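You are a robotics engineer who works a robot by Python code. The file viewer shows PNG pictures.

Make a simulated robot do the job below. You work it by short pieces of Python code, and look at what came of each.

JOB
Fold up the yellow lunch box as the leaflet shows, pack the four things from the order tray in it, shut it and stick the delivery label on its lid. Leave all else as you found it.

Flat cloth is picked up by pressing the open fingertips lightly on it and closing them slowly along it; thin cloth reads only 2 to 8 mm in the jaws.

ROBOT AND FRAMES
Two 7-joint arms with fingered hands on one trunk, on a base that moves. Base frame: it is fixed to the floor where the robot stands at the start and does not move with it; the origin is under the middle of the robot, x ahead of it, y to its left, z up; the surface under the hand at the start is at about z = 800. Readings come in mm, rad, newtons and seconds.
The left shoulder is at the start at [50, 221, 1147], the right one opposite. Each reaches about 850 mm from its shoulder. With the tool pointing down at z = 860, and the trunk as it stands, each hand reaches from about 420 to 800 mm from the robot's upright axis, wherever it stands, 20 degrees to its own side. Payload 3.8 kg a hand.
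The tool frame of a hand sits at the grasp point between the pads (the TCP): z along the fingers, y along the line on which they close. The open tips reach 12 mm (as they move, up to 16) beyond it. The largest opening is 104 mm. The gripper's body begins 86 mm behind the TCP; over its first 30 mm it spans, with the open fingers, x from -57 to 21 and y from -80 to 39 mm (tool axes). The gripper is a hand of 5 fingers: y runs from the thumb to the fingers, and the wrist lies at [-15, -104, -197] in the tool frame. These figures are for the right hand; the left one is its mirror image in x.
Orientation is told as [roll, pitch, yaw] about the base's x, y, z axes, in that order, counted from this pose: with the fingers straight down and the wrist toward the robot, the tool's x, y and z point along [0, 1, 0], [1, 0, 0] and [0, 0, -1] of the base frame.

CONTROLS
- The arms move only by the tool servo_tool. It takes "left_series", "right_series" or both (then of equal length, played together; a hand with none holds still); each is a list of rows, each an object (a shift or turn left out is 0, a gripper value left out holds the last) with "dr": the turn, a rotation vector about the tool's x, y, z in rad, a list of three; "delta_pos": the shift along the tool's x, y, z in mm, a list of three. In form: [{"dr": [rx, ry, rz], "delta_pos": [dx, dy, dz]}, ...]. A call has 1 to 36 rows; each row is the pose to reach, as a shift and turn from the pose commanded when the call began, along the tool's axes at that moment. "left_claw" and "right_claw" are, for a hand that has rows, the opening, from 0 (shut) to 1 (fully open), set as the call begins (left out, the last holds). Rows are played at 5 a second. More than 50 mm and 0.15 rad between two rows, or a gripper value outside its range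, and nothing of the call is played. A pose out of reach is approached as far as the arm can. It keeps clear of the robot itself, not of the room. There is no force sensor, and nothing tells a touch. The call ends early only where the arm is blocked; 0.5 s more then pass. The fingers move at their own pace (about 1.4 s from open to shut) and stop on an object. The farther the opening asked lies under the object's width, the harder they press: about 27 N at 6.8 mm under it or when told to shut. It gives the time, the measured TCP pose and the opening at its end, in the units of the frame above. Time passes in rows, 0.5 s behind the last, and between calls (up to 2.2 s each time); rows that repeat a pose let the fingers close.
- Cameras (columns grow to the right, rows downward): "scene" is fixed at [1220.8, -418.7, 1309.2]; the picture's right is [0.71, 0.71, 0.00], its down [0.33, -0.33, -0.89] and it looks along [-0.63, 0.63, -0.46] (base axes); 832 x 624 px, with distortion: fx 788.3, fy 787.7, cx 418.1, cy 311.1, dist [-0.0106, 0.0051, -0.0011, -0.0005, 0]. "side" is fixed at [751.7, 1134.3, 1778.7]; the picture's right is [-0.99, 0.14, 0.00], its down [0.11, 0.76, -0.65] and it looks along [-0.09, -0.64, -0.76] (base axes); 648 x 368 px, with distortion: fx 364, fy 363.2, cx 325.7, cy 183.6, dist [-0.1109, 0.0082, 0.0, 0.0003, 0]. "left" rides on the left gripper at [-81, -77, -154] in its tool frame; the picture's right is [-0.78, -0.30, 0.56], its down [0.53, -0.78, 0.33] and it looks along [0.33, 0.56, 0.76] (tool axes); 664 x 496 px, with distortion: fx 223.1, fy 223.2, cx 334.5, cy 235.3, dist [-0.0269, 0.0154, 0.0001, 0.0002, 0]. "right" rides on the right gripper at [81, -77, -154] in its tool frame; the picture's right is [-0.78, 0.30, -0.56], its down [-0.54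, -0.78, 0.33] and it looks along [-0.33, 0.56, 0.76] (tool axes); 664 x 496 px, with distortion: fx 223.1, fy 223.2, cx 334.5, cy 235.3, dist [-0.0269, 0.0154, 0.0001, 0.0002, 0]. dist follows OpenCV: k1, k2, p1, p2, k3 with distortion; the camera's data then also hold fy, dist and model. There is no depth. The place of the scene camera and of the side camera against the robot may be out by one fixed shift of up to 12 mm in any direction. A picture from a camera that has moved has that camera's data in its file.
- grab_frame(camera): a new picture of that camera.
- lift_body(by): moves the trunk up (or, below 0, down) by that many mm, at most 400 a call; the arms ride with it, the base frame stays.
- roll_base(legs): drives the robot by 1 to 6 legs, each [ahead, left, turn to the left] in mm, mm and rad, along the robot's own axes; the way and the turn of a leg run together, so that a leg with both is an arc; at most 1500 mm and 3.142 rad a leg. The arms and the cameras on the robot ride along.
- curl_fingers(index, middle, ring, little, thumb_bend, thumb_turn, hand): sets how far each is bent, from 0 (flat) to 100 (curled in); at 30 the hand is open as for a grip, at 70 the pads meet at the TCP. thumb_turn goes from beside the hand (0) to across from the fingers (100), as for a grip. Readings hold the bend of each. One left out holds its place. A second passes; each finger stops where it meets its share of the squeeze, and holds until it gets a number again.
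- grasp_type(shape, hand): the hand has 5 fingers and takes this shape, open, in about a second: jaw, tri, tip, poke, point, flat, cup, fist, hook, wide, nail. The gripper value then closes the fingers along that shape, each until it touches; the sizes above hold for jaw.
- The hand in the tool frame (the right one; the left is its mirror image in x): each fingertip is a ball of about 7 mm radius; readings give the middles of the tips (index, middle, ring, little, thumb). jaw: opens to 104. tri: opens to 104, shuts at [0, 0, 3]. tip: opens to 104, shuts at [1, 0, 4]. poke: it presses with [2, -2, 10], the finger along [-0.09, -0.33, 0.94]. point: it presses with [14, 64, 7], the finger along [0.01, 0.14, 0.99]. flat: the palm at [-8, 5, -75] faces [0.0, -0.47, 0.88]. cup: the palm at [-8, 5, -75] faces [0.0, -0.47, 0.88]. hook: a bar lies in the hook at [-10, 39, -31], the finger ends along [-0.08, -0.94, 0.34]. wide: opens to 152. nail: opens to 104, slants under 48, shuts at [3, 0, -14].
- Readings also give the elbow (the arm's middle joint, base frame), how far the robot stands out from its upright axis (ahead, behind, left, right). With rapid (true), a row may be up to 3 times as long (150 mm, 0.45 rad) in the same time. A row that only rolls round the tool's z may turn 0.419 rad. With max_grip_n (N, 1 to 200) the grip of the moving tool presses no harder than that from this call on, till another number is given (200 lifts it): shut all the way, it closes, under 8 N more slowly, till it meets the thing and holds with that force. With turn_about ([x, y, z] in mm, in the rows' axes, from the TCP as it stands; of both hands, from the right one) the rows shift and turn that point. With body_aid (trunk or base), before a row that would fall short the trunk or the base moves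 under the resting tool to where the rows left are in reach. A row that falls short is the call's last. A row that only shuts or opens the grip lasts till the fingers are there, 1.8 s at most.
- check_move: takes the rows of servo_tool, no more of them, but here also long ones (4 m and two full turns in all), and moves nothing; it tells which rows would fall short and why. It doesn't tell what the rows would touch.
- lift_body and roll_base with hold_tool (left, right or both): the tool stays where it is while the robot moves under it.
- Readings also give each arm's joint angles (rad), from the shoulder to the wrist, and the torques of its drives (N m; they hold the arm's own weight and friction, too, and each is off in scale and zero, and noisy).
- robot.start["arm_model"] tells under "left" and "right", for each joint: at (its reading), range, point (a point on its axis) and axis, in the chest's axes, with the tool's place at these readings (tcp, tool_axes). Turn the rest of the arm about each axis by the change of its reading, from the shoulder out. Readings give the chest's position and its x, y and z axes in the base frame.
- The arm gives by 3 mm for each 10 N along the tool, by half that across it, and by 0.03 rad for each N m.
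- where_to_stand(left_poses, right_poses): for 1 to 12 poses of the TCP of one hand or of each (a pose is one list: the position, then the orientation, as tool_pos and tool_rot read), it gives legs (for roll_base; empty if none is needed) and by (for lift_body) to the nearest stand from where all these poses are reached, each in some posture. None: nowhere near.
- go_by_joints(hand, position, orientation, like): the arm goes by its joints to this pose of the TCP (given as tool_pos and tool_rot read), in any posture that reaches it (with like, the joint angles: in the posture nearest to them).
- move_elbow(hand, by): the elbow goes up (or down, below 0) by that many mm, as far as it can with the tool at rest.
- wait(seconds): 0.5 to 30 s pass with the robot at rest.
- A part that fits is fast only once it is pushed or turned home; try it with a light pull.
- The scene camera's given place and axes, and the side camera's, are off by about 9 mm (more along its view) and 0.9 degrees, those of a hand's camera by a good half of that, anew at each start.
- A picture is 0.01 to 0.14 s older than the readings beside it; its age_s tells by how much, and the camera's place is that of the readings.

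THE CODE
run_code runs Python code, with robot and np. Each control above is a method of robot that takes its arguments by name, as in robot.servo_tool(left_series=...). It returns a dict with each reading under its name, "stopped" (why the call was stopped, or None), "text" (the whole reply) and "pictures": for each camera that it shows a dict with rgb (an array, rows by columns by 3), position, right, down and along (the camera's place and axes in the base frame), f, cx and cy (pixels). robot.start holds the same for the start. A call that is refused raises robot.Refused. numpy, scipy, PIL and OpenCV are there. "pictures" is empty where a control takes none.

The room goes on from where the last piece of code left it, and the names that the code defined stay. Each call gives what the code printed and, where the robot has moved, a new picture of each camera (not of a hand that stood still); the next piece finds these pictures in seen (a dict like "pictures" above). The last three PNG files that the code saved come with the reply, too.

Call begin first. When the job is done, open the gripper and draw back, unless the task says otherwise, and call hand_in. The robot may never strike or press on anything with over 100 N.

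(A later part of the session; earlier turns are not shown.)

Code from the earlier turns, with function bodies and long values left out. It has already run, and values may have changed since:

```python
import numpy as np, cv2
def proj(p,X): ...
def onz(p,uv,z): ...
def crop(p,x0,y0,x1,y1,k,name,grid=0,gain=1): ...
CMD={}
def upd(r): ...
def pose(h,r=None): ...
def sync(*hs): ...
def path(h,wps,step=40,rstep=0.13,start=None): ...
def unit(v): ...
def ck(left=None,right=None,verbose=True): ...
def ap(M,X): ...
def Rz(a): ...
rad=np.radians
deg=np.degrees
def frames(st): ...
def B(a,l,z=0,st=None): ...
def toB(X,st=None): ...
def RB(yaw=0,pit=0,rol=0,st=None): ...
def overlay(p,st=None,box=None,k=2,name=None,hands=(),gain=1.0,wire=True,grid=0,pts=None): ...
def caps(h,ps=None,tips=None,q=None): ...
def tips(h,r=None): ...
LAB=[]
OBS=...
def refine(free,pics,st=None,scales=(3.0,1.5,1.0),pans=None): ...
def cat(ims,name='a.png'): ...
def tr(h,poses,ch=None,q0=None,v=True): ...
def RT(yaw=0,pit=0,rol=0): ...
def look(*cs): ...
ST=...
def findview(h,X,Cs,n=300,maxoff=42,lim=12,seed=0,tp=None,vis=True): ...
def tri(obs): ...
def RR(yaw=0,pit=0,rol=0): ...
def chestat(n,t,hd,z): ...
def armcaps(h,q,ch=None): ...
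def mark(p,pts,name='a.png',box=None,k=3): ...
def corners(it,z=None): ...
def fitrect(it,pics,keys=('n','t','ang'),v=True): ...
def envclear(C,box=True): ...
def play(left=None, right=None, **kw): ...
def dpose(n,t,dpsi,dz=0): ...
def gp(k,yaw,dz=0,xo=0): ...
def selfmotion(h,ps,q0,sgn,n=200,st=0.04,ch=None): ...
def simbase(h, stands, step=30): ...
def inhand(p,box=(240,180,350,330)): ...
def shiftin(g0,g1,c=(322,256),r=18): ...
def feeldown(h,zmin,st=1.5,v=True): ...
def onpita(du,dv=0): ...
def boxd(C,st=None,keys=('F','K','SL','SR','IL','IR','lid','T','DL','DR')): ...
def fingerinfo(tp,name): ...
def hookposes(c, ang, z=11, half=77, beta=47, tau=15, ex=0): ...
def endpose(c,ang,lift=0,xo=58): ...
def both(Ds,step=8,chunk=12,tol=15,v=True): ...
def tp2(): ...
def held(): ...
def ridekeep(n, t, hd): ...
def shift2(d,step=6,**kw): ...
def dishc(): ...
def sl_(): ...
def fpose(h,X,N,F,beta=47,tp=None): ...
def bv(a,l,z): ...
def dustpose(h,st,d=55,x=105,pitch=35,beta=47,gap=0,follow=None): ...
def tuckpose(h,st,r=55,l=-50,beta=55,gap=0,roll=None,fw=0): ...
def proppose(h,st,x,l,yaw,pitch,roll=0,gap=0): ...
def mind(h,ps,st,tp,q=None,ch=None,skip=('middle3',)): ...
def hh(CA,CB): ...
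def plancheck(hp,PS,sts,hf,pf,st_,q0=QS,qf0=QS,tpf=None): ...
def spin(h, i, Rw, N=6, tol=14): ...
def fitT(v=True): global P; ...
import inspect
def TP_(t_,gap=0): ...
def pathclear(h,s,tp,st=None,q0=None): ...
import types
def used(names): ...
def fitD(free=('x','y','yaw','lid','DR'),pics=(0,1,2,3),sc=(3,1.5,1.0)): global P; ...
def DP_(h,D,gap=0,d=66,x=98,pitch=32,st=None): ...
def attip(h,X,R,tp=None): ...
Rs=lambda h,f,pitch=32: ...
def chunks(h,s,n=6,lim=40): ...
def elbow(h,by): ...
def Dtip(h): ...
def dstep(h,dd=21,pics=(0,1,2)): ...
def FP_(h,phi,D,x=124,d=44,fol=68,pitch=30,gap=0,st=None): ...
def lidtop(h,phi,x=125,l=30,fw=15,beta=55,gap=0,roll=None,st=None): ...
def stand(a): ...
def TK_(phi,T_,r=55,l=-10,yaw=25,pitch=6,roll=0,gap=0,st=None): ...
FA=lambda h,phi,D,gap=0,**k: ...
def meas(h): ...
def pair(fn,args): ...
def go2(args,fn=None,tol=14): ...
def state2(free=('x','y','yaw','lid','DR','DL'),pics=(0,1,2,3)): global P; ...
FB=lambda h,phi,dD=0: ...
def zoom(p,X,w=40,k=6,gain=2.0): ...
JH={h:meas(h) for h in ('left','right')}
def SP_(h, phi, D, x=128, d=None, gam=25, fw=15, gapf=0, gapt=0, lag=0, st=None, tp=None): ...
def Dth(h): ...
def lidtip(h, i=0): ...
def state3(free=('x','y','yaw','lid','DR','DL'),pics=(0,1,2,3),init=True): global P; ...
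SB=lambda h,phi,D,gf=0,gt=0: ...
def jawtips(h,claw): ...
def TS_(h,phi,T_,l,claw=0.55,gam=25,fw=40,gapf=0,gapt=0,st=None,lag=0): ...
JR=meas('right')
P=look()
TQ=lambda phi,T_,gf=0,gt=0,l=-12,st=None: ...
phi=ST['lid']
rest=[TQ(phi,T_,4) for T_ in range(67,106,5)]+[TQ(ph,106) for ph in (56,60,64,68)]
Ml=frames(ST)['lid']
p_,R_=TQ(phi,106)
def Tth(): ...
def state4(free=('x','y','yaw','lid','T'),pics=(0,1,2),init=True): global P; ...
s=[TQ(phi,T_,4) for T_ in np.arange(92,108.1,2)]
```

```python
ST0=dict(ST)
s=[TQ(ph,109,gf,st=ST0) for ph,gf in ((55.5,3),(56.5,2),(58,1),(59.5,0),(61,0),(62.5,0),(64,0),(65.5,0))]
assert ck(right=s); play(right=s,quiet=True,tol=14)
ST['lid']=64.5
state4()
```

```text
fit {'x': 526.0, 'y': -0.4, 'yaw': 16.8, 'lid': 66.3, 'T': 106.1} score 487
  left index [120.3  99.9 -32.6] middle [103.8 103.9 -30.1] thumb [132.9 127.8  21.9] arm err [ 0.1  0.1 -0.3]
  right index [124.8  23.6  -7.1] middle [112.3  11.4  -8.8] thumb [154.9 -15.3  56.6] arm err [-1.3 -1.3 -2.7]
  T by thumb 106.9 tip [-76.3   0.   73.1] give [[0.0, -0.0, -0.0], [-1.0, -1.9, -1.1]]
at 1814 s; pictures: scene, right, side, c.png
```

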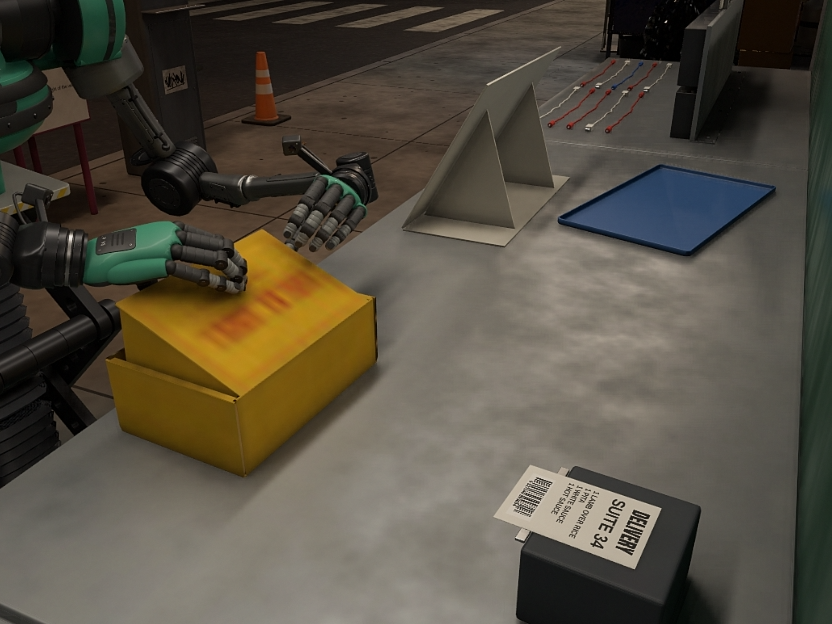

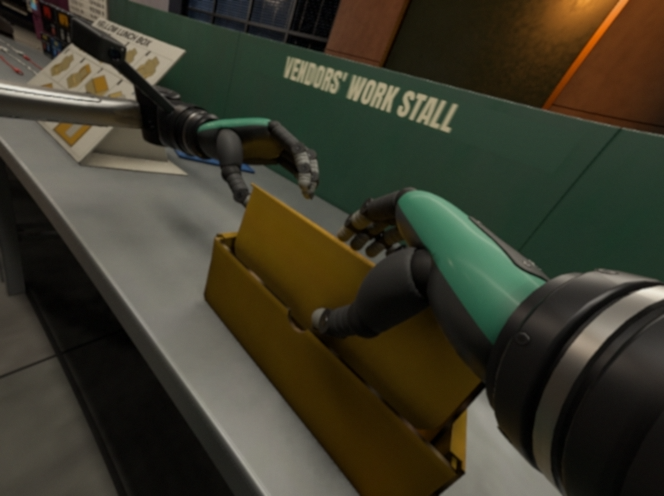

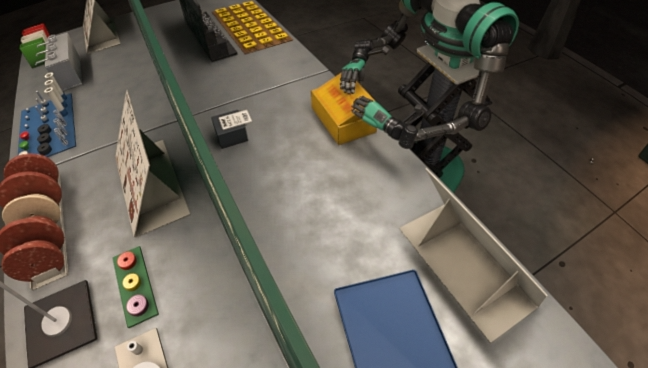

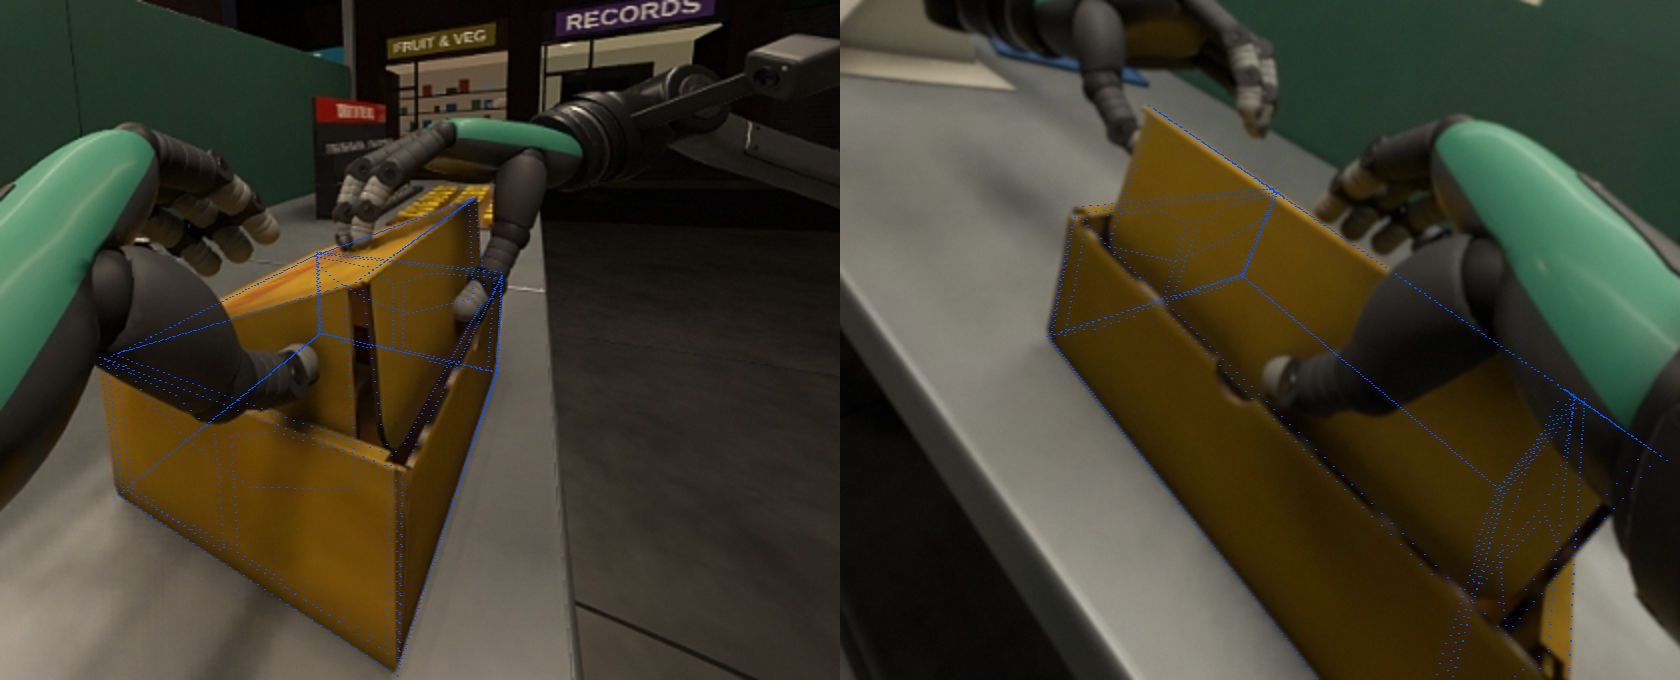

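```python
pl_,Rl_=CMD['left']; sL=path('left',[(pl_+bv(0,25,3),Rl_),(pl_+bv(-10,70,15),Rl_)],15,0.05)
assert ck(left=sL); play(left=sL,quiet=True); sync('left')
RL=CMD['right'][1].copy(); ST0=dict(ST)
def LP_(phi,x,l=8,gap=0,R=None,tp=None,st=None):
    R=RL if R is None else R; tp=JR if tp is None else tp
    M=frames(dict(st or ST0,lid=phi))['lid']; q=(tp-tp[1])@R.T@M[:3,:3]
    return ap(M,[x,l,-8.4-gap-q[:4,2].max()])-R@tp[1],R
seq=[(66,116),(66,122),(66,128),(66,135),(66,142),(68,143),(70.5,143),(73,143),(75.5,143),(78,143),(80.5,143),(82.5,143)]
for ph,x in seq[::2]+[(90,143),(93,143)]:
    p_=LP_(ph,x); print(ph,x,boxd(caps('right',p_,JR),dict(ST,lid=ph,T=95),('F','SR')),toB(p_[0]+p_[1]@JR[4]).round(0),envclear(caps('right',p_,JR),False)['table'])
s=[LP_(ph,x) for ph,x in seq]
assert ck(right=s+[LP_(ph,143) for ph in (86,90,93)])
play(right=s,quiet=True,tol=14)
ST.update(lid=81,T=92)
state4(('x','y','yaw','lid'),init=False)
```

```text
66 116 {'F': (5.2, 'thumb3'), 'SR': (83.1, 'wrist')} [-82. -16. 100.] (164, 'wrist')
66 128 {'F': (10.2, 'thumb3'), 'SR': (89.3, 'thumb1')} [-93. -16. 105.] (170, 'wrist')
66 142 {'F': (21.7, 'thumb3'), 'SR': (97.1, 'thumb1')} [-105.  -16.  110.] (177, 'wrist')
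70.5 143 {'F': (19.9, 'thumb3'), 'SR': (92.2, 'palm')} [-111.  -16.  101.] (168, 'wrist')
75.5 143 {'F': (21.0, 'thumb3'), 'SR': (82.4, 'palm')} [-115.  -16.   89.] (157, 'wrist')
80.5 143 {'F': (24.4, 'thumb3'), 'SR': (72.4, 'palm')} [-118.  -16.   77.] (146, 'wrist')
90 143 {'F': (13.3, 'index3'), 'SR': (53.9, 'palm')} [-122.  -16.   54.] (125, 'wrist')
93 143 {'F': (9.9, 'index3'), 'SR': (48.6, 'palm')} [-122.  -16.   47.] (118, 'wrist')
fit {'x': 529.0, 'y': 0.6, 'yaw': 17.1, 'lid': 83.0} score 489
  left index [119.7 169.3 -78.1] middle [104.5 173.2 -70.9] thumb [147.2 197.4 -29.5] arm err [ 0.1 -0.1  0. ]
  right index [155.6  18.2 -10.3] middle [144.6   4.7  -7. ] thumb [201.3 -18.   43.1] arm err [ 0.7 -2.6 -2.8]
  T by thumb 57.1 tip [-84.8  -0.   26.8] give [[-0.7, 0.1, -0.3], [-1.0, -0.4, 0.9]]
at 1819 s; pictures: scene, right, left, side, c.png
```

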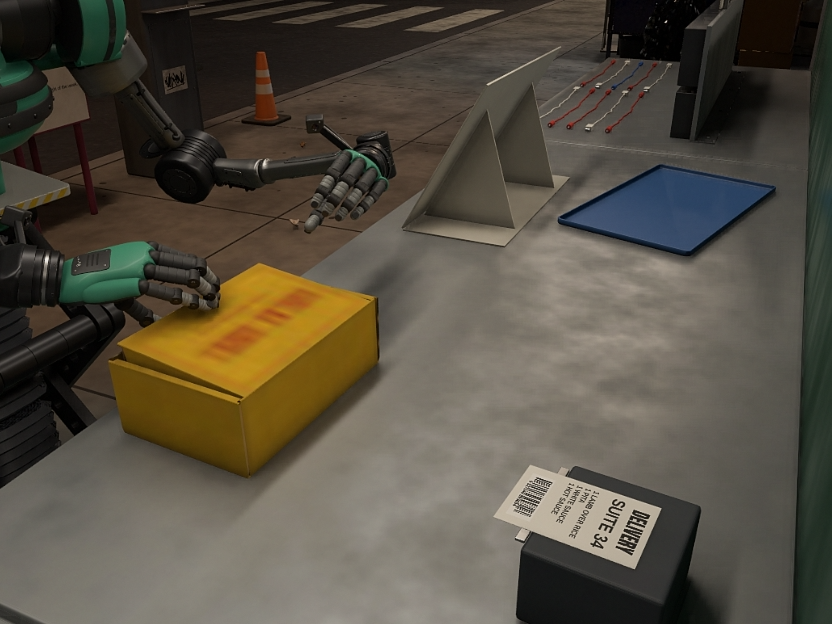

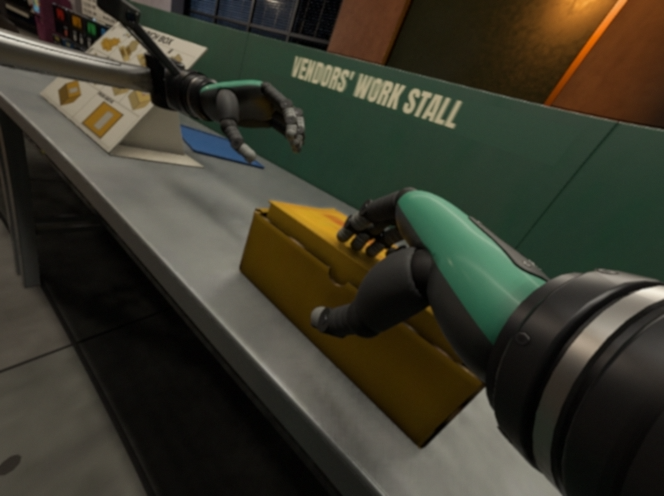

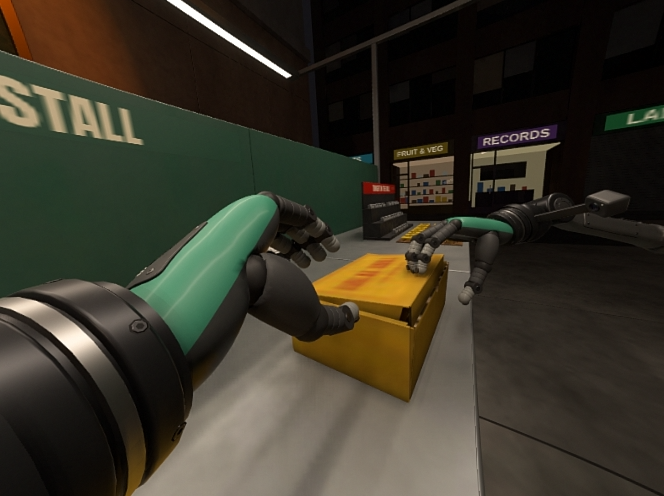

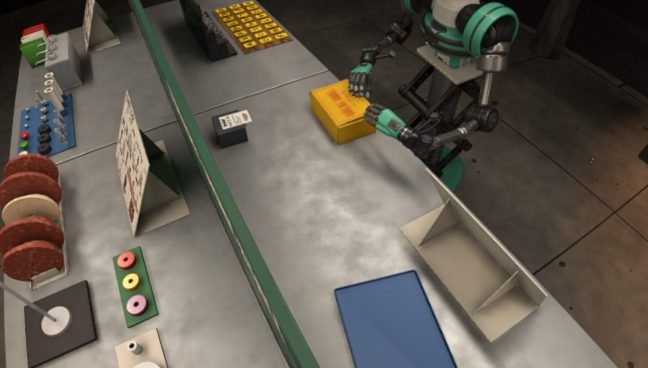

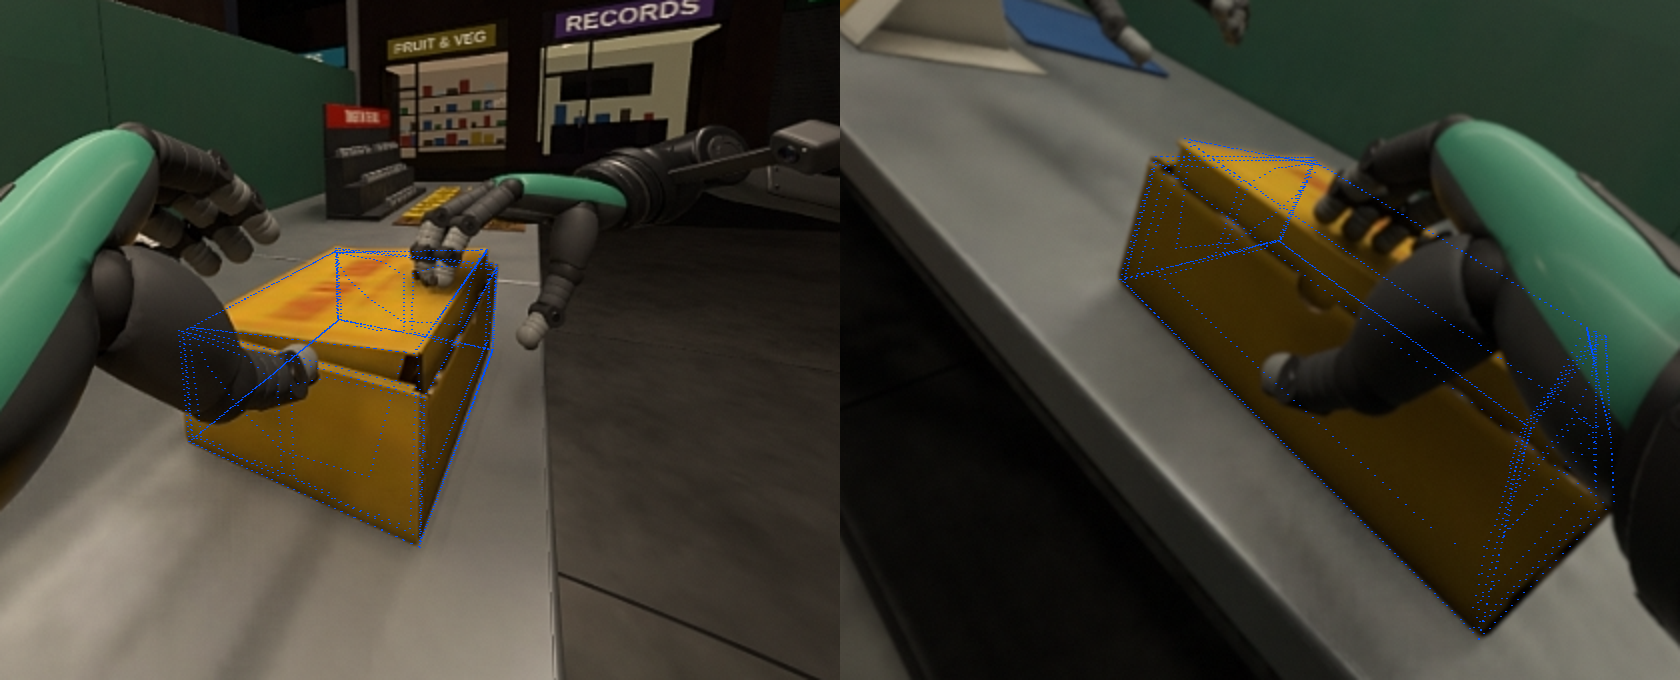

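```python
ST0=dict(ST)
for ph in (85,87,88.5,89.5,90.5,91.5,92.5):
    s=[LP_(ph,144,6)]*2
    assert ck(right=s); play(right=s,quiet=True,tol=14)
    e=toB(pose('right')[0])-toB(CMD['right'][0]); g=(meas('right')-JR)
    print(ph,'tip z',toB(tips('right')[1]).round(1),'lid by tip %.1f'%lidtip('right',1),'arm err',e.round(1),'give',g[[0,1,2]].round(1).tolist())
    if e[2]>3: break
ST.update(lid=90,T=87)
state4(('x','y','yaw','lid'),init=False)
```

```text
85 tip z [-60.5   4.4 105.7] lid by tip 85.7 arm err [-0.9 -2.  -1.6] give [[-0.7, 0.1, -0.3], [0.3, -0.2, 0.4], [-0.8, -0.3, 0.3]]
87 tip z [-60.2   5.2 101.8] lid by tip 87.3 arm err [-0.9 -1.2 -1.2] give [[-0.7, 0.1, -0.3], [-0.1, 0.7, 0.1], [-0.8, -0.3, 0.3]]
88.5 tip z [-59.1   4.1  97.9] lid by tip 88.8 arm err [ 0.6 -2.2 -1.3] give [[-0.7, 0.1, -0.3], [-0.1, 0.7, 0.1], [-0.8, -0.3, 0.3]]
89.5 tip z [-61.2   4.5  94.4] lid by tip 90.2 arm err [-1.4 -1.9 -2.5] give [[-0.7, 0.1, -0.3], [-0.1, 0.7, 0.1], [0.5, -0.3, 2.1]]
90.5 tip z [-60.    3.5  94.1] lid by tip 90.3 arm err [-0.1 -2.9 -0.5] give [[-0.7, 0.1, -0.3], [-0.1, 0.7, 0.1], [-0.3, 1.1, 0.8]]
91.5 tip z [-59.4   5.7  93.5] lid by tip 90.5 arm err [ 0.4 -1.9 -0.4] give [[-0.7, 0.1, -0.3], [1.0, 2.3, -0.0], [-0.3, 1.1, 0.8]]
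92.5 tip z [-60.9   4.5  92.4] lid by tip 91.0 arm err [-1.6 -2.   1.1] give [[-0.7, 0.1, -0.3], [-0.2, 2.2, -0.1], [-0.3, 1.1, 0.8]]
fit {'x': 529.5, 'y': 0.6, 'yaw': 17.1, 'lid': 90.6} score 489
  left index [109.4 169.9 -92.3] middle [ 95.3 173.9 -83.2] thumb [143.1 198.1 -47.9] arm err [-0.5  0.4 -0.9]
  right index [156.5  16.5 -10.9] middle [145.    4.7  -7.5] thumb [208.5 -19.3  36.7] arm err [-1.6 -2.   1.1]
  T by thumb 47.4 tip [-82.3   0.    5. ] give [[-0.7, 0.1, -0.3], [-1.0, -0.4, 0.9]]
at 1824 s; pictures: scene, right, side, c.png
```

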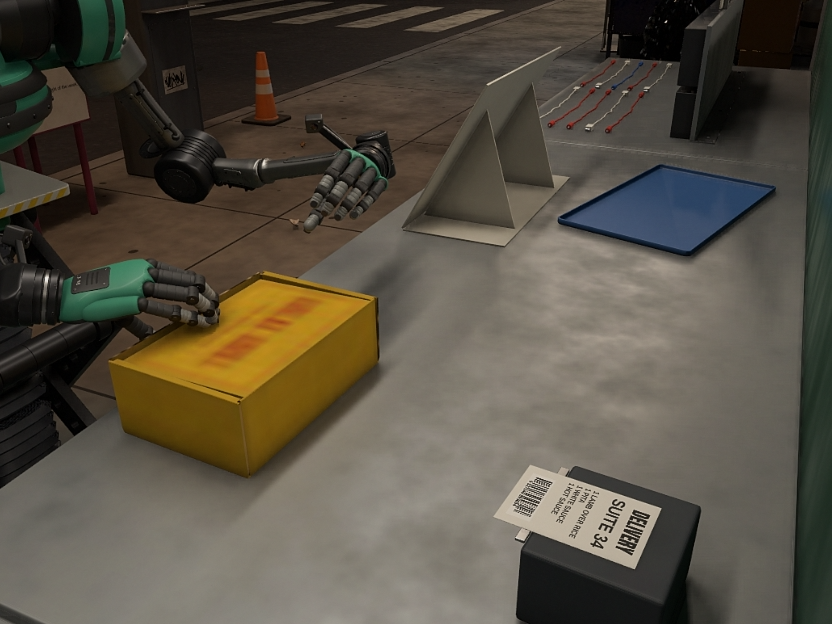

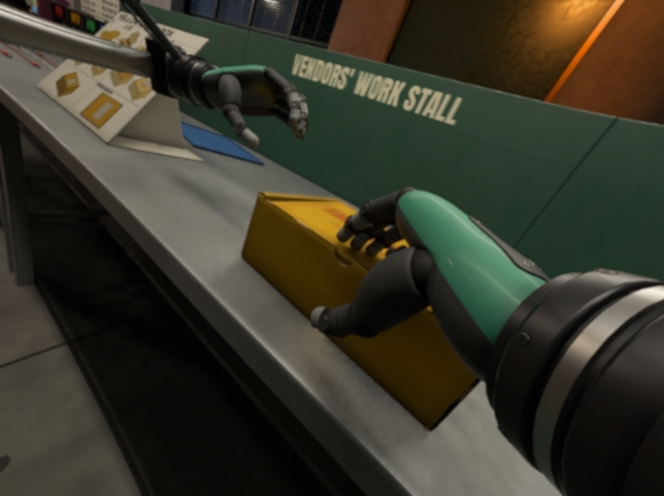

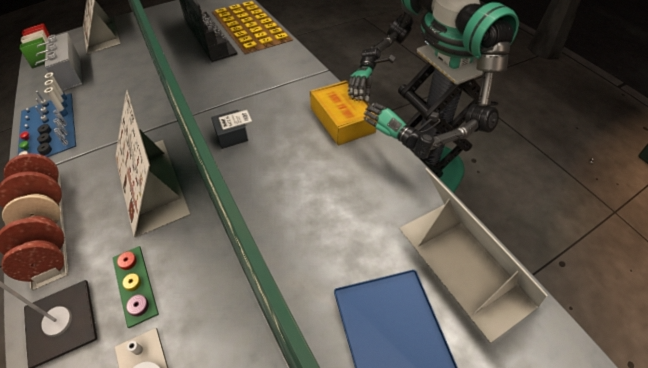

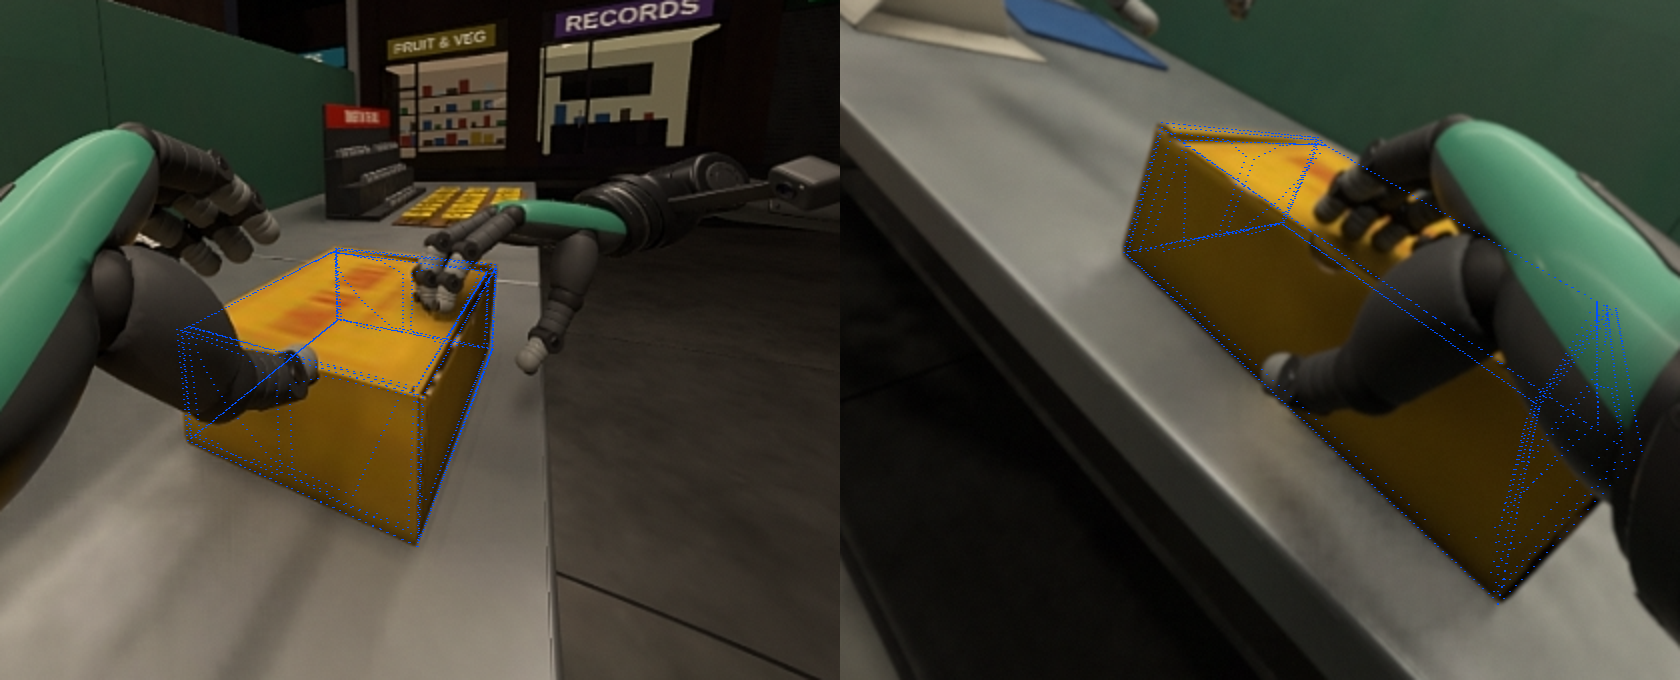

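```python
s=[LP_(ph,144,6) for ph in (91.5,90.5,89.5,88.5,87.5,86,84,82,80)]
assert ck(right=s); play(right=s,quiet=True,tol=14)
r=upd(robot.wait(seconds=4))
ST['lid']=88
state4(('x','y','yaw','lid'),init=False)
cat([zoom(P[0],B(0,0,70),150,3,1.2)],'a.png')
```

```text
fit {'x': 529.5, 'y': 0.6, 'yaw': 17.1, 'lid': 90.6} score 508
  left index [109.  169.7 -93.1] middle [ 94.9 173.7 -84. ] thumb [142.8 197.8 -48.7] arm err [-0.2  0.2 -0.1]
  right index [150.3  18.1 -38.4] middle [139.5   4.9 -34. ] thumb [202.8 -18.1   8.3] arm err [ 0.1 -0.6 -1.3]
  T by thumb 23.9 tip [-82.3   0.    5. ] give [[-0.7, 0.1, -0.3], [-1.0, -0.4, 0.9]]
at 1830 s; pictures: scene, right, side, c.png, a.png
```

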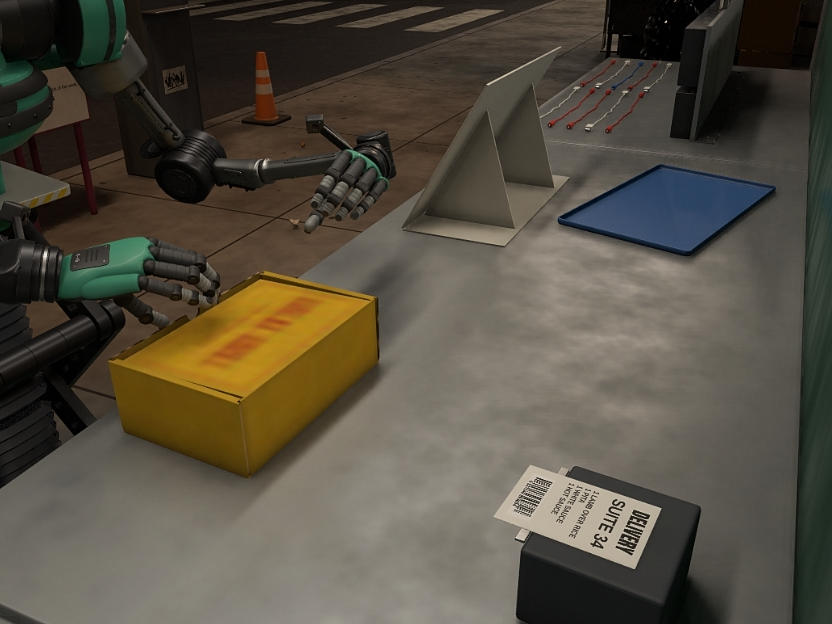

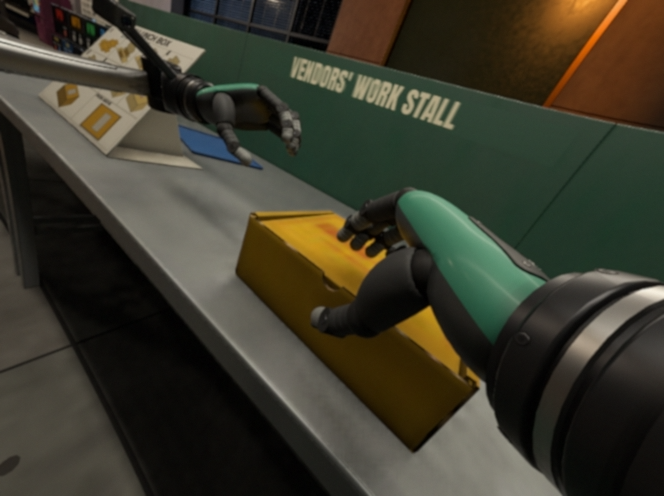

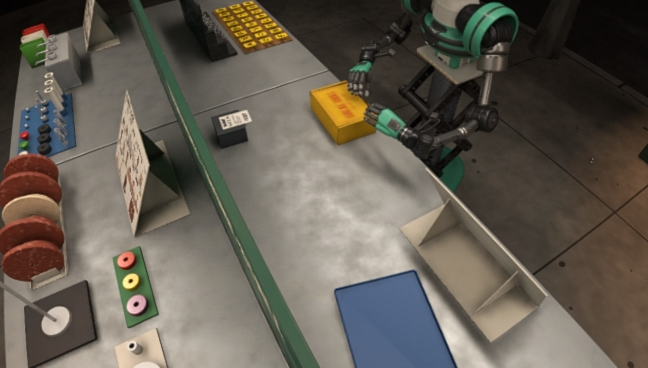

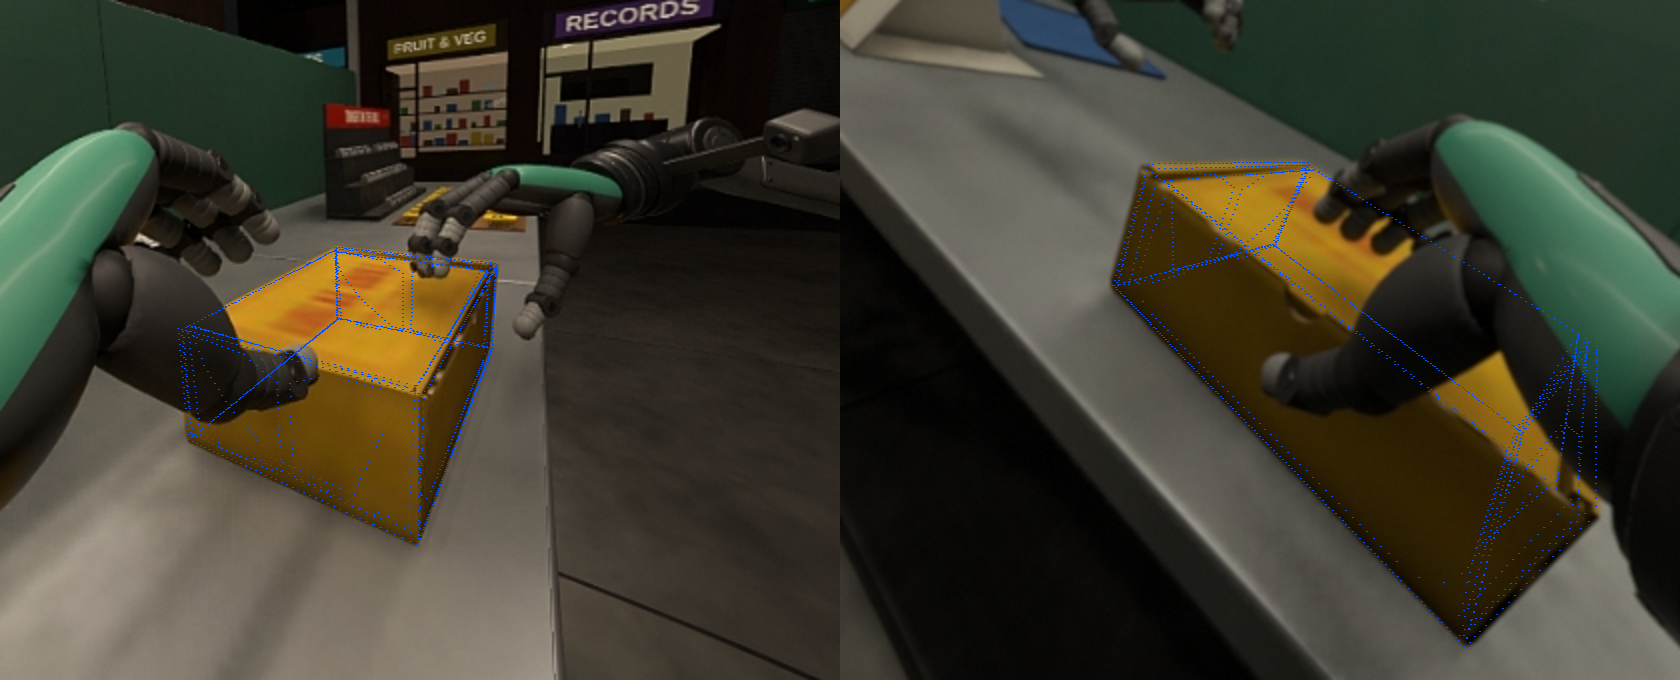

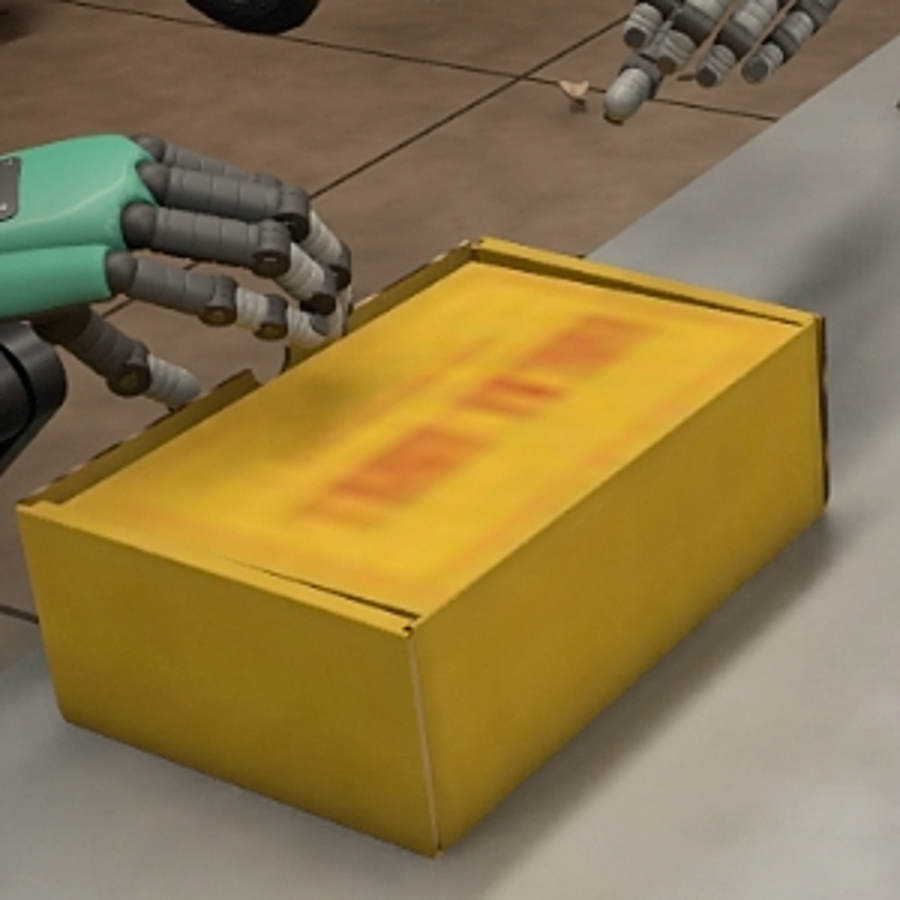

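```python
ST.update(lid=91,T=87,DR=89,DL=89,K=90)
sync()
pr,Rr_=CMD['right']; s=path('right',[(pr+bv(-10,-10,50),Rr_),(pr+bv(10,-110,130),Rr_)],25,0.1)
assert pathclear('right',s,JR)>15 and ck(right=s); play(right=s,quiet=True)
pl_,Rl_=CMD['left']; s=path('left',[(pl_+bv(0,20,110),Rl_)],25,0.1)
assert pathclear('left',s,JH['left'])>15 and ck(left=s); play(left=s,quiet=True)
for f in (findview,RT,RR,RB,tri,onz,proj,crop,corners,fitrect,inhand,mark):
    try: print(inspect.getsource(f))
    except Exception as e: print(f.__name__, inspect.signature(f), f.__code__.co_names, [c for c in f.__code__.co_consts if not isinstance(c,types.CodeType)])
print(LAB,OBS['printer'])
```

```text
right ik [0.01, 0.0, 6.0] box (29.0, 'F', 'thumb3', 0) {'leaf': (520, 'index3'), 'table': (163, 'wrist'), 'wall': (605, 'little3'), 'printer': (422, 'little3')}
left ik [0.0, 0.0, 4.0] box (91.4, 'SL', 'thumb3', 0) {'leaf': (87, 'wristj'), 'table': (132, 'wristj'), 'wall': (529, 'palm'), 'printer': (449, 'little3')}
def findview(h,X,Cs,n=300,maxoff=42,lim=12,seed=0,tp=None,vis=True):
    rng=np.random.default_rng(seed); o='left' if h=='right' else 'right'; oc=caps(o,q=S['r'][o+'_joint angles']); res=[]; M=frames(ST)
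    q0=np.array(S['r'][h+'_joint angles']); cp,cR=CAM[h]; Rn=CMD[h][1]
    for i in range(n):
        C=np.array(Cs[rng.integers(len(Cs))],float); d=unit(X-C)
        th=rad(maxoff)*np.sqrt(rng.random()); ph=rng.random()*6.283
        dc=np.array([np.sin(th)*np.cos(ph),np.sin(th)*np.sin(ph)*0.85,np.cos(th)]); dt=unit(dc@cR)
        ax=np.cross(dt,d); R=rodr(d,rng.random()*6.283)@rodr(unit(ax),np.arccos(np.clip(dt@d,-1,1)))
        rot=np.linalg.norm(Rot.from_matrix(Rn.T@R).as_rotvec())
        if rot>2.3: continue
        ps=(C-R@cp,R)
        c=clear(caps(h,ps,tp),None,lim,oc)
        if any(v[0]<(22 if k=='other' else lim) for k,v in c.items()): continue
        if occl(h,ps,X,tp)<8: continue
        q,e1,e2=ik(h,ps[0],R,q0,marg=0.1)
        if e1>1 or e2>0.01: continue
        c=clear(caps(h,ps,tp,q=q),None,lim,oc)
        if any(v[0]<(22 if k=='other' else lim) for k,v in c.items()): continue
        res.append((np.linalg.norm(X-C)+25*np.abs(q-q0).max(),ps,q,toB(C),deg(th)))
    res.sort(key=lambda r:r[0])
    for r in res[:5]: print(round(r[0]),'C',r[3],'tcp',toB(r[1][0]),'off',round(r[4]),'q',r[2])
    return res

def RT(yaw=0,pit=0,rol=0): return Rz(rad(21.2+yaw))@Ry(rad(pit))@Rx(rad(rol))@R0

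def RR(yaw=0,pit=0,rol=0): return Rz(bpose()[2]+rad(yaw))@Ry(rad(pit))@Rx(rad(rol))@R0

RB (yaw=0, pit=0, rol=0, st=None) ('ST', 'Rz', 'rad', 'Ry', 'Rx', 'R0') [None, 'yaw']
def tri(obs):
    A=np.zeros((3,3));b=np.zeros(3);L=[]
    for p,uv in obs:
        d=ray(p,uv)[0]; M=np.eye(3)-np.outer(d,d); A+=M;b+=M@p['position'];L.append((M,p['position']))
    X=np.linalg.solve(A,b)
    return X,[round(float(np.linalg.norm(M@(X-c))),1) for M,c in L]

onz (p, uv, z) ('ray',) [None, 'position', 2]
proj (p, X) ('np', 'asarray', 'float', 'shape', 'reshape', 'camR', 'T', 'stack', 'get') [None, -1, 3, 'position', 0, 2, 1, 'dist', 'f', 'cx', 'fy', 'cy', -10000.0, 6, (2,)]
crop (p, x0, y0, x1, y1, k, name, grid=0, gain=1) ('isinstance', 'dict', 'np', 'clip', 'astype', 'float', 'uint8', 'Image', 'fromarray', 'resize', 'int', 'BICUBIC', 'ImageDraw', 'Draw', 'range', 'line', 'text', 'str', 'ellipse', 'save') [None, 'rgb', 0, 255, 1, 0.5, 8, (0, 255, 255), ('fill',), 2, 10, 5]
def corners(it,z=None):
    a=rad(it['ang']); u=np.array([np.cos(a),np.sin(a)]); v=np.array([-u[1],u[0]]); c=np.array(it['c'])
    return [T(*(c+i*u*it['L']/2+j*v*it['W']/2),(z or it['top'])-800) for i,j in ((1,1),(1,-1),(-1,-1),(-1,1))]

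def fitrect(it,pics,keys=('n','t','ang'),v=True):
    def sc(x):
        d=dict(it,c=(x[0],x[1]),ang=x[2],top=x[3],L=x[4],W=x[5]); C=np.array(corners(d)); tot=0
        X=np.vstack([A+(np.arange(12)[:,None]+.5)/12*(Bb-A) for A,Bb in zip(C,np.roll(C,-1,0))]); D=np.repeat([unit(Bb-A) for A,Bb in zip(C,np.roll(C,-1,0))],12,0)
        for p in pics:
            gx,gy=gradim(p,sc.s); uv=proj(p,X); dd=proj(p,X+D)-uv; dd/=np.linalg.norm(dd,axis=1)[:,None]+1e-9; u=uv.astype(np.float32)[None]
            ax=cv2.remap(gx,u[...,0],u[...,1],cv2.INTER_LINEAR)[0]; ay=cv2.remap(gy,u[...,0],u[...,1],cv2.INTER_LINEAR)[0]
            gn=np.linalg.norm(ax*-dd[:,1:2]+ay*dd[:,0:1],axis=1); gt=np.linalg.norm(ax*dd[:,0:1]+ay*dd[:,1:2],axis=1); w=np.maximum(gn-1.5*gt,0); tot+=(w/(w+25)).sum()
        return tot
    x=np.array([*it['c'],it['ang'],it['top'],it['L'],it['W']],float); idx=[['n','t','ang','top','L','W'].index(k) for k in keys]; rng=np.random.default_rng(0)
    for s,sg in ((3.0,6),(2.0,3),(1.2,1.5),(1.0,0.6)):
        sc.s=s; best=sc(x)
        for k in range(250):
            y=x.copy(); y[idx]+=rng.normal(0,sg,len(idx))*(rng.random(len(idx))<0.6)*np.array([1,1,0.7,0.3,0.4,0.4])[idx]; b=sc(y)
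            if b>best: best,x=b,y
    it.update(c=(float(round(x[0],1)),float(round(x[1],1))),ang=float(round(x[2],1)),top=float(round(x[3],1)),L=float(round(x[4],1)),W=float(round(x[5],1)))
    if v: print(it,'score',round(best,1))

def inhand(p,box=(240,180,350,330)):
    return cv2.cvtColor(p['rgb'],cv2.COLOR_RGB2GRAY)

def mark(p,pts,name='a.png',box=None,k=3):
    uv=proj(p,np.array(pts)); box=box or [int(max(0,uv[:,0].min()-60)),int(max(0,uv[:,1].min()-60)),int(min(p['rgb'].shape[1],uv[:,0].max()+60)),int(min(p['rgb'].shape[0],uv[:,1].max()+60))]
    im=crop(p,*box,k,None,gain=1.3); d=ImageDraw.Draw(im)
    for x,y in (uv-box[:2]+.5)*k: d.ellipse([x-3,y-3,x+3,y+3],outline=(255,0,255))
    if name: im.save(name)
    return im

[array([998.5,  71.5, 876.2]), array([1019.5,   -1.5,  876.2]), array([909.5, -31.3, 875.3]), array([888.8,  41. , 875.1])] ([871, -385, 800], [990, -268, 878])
at 1834 s; pictures: scene, right, left, side
```

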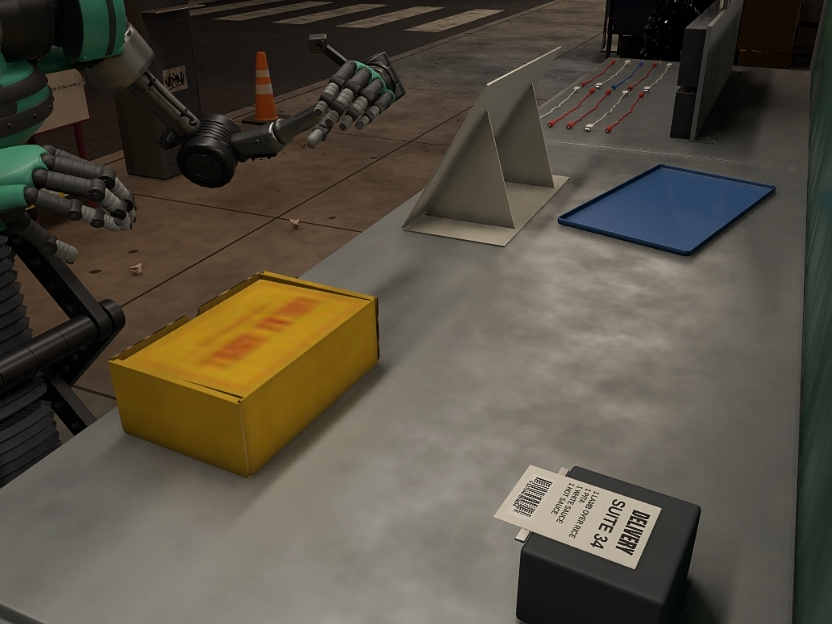

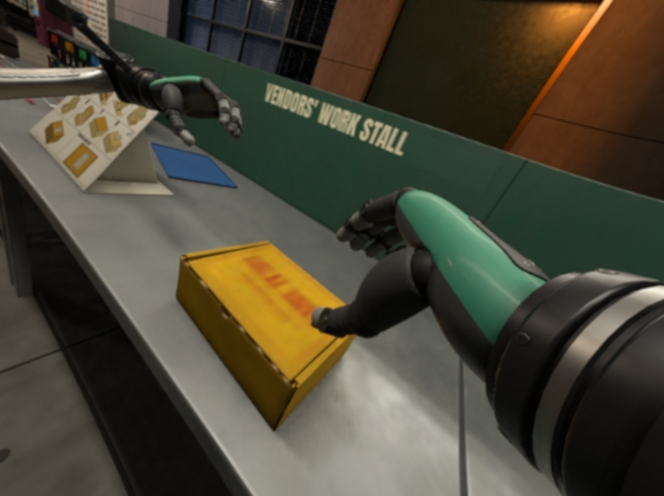

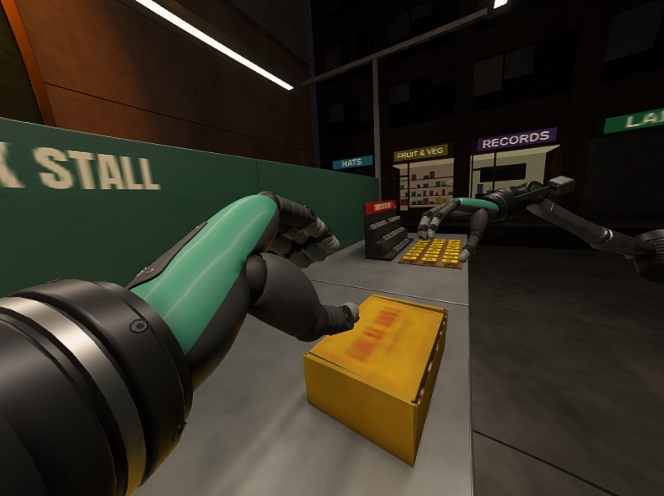

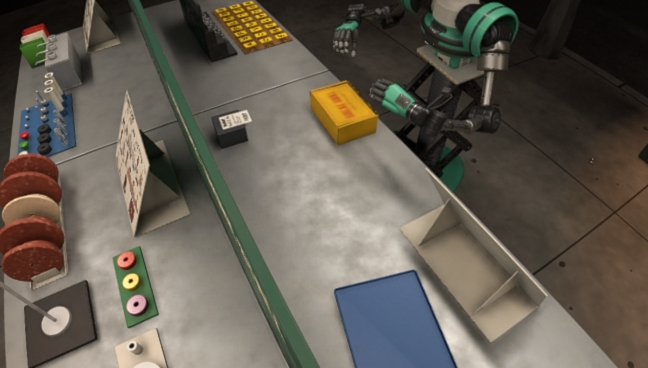

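```python
LABa=np.array(LAB); Lc=LABa.mean(0); Lu=unit((LABa[0]+LABa[1]-LABa[2]-LABa[3])*[1,1,0]); Lv=np.cross([0,0,1.],Lu)
print(Lc,deg(np.arctan2(Lu[1],Lu[0])),np.linalg.norm(LABa[0]-LABa[3]),np.linalg.norm(LABa[0]-LABa[1]))
def Rpin(u,yaw,pitch,up=True):
    z0=Rz(rad(yaw))@u; zz=z0*np.cos(rad(pitch))-np.array([0,0,1.])*np.sin(rad(pitch)); yy=z0*np.sin(rad(pitch))+np.array([0,0,1.])*np.cos(rad(pitch))
    if not up: yy=-yy
    return np.array([np.cross(yy,zz),yy,zz]).T
G=Lc-Lu*(57-14); G[2]=875.3
SH=jawtips('right',0.0); SO=jawtips('right',0.3)
rng=np.random.default_rng(1)
for up,yaw,pitch in ((False,0,0),(False,20,0),(False,-20,0),(False,0,6),(True,25,28),(True,35,28)):
    R=Rpin(Lu,yaw,pitch,up); ps_=[(G-R[:,2]*60,R),(G,R),(G+[0,0,40],R)]
    print(up,yaw,pitch,envclear(caps('right',ps_[1],SO)))
    for n_,t_,z in ((110,-150,1190),(110,-250,1190),(110,-50,1190),(60,-150,1190),(110,-150,1260)):
        ch=chestat(n_,t_,-4,z); best=None
        for q0 in ([0.8,0.4,-0.4,1.3,0.5,-0.8,2.6],[0.8,0.4,-0.4,1.3,-1.5,-0.5,2.6],[0.8,0.4,-0.4,1.3,2.0,-0.5,1.5],[0.8,0.4,-0.4,1.3,-1.5,0.5,-2.0],[0.8,0.4,-0.4,1.3,0.3,-0.5,0.0],[0.8,0.4,-0.4,1.3,2.6,0.5,0.0]):
            W,M_,Q=tr('right',ps_,ch,q0,v=False)
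            if W<1 and (best is None or M_>best[0]): best=(M_,Q)
        if best: 
            e=envclear(armcaps('right',best[1][1],ch)); print('    ',n_,t_,z,round(best[0],2),best[1][1].round(1).tolist(),e['table'],e['box'])
```

```text
[954.1  19.9 875.7] 15.365225108109758 113.88826581482768 75.95197081237052
False 0 0 {'leaf': (612, 'wrist'), 'table': (28, 'palm'), 'wall': (202, 'middle3'), 'printer': (5, 'middle3'), 'box': (89, 'wrist')}
     110 -150 1190 0.72 [1.3, 0.3, -1.6, 1.0, 0.4, -0.8, -1.9] (118, 'wristj') (65, 'wristj')
     110 -250 1190 0.44 [1.3, 0.0, -1.5, 0.8, 0.3, -0.8, -1.8] (118, 'wristj') (65, 'wristj')
     110 -50 1190 0.93 [1.3, 0.5, -1.6, 1.1, 0.5, -0.6, -1.9] (118, 'wristj') (65, 'wristj')
     60 -150 1190 0.43 [1.3, 0.0, -1.6, 0.5, 0.6, -0.5, -2.1] (118, 'wristj') (65, 'wristj')
     110 -150 1260 0.47 [1.1, 0.1, -1.6, 0.5, 0.4, -0.5, -1.9] (118, 'wristj') (65, 'wristj')
False 20 0 {'leaf': (659, 'palm'), 'table': (28, 'palm'), 'wall': (201, 'index3'), 'printer': (4, 'index3'), 'box': (93, 'wrist')}
     110 -150 1190 0.61 [1.5, 0.4, -1.9, 1.1, 0.7, -0.3, -2.0] (118, 'wristj') (69, 'wristj')
     110 -250 1190 0.64 [1.4, 0.2, -1.8, 1.0, 0.6, -0.5, -2.0] (118, 'wristj') (69, 'wristj')
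     110 -50 1190 0.38 [0.9, 0.4, -0.6, 1.0, -2.3, 0.6, -0.1] (118, 'wristj') (63, 'fore')
     60 -150 1190 0.19 [1.1, 0.2, -0.9, 0.6, -2.3, 0.5, -0.0] (118, 'wristj') (69, 'wristj')
     110 -150 1260 0.26 [1.4, 0.2, -2.3, 0.6, 0.7, -0.0, -1.7] (118, 'wristj') (69, 'wristj')
False -20 0 {'leaf': (553, 'wrist'), 'table': (28, 'palm'), 'wall': (195, 'ring3'), 'printer': (-2, 'ring3'), 'box': (96, 'cam')}
     110 -150 1190 0.44 [1.3, 0.0, -1.5, 0.7, 0.3, -1.0, -1.7] (118, 'wristj') (79, 'wristj')
     110 -50 1190 0.7 [1.3, 0.3, -1.5, 0.9, 0.3, -0.9, -1.7] (118, 'wristj') (79, 'wristj')
False 0 6 {'leaf': (613, 'wrist'), 'table': (37, 'palm'), 'wall': (201, 'thumb3'), 'printer': (7, 'middle3'), 'box': (110, 'wrist')}
     110 -150 1190 0.71 [1.3, 0.3, -1.6, 1.0, 0.6, -0.8, -2.0] (138, 'wristj') (88, 'wristj')
     110 -250 1190 0.43 [1.3, 0.0, -1.6, 0.8, 0.6, -0.8, -2.0] (138, 'wristj') (88, 'wristj')
     110 -50 1190 0.84 [1.4, 0.5, -1.6, 1.0, 0.7, -0.7, -2.1] (138, 'wristj') (88, 'wristj')
     60 -150 1190 0.28 [1.4, -0.0, -1.6, 0.3, 0.9, -0.6, -2.4] (138, 'wristj') (88, 'wristj')
     110 -150 1260 0.43 [1.2, 0.0, -1.6, 0.5, 0.7, -0.5, -2.1] (138, 'wristj') (88, 'wristj')
True 25 28 {'leaf': (635, 'cam'), 'table': (38, 'wrist'), 'wall': (188, 'ring3'), 'printer': (8, 'middle3'), 'box': (53, 'cam')}
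     110 -150 1190 0.68 [0.9, 0.3, -1.0, 0.7, 0.7, 0.5, 0.2] (14, 'wristj') (54, 'wristj')
     110 -250 1190 0.57 [1.0, 0.2, -1.1, 0.7, 1.1, 0.5, -0.2] (14, 'wristj') (54, 'wristj')
     110 -50 1190 0.45 [1.0, 0.4, -1.2, 0.5, 0.7, 0.7, 0.5] (14, 'wristj') (40, 'fore')
True 35 28 {'leaf': (671, 'cam'), 'table': (38, 'wrist'), 'wall': (184, 'ring3'), 'printer': (7, 'middle3'), 'box': (56, 'cam')}
     110 -150 1190 0.33 [1.1, 0.2, -1.4, 0.4, 0.7, 0.8, 0.6] (14, 'wristj') (80, 'fore')
     110 -250 1190 0.43 [1.1, 0.1, -1.2, 0.5, 0.6, 0.6, 0.4] (14, 'wristj') (92, 'wristj')
at 1834 s; pictures: none, as the robot has not moved
```

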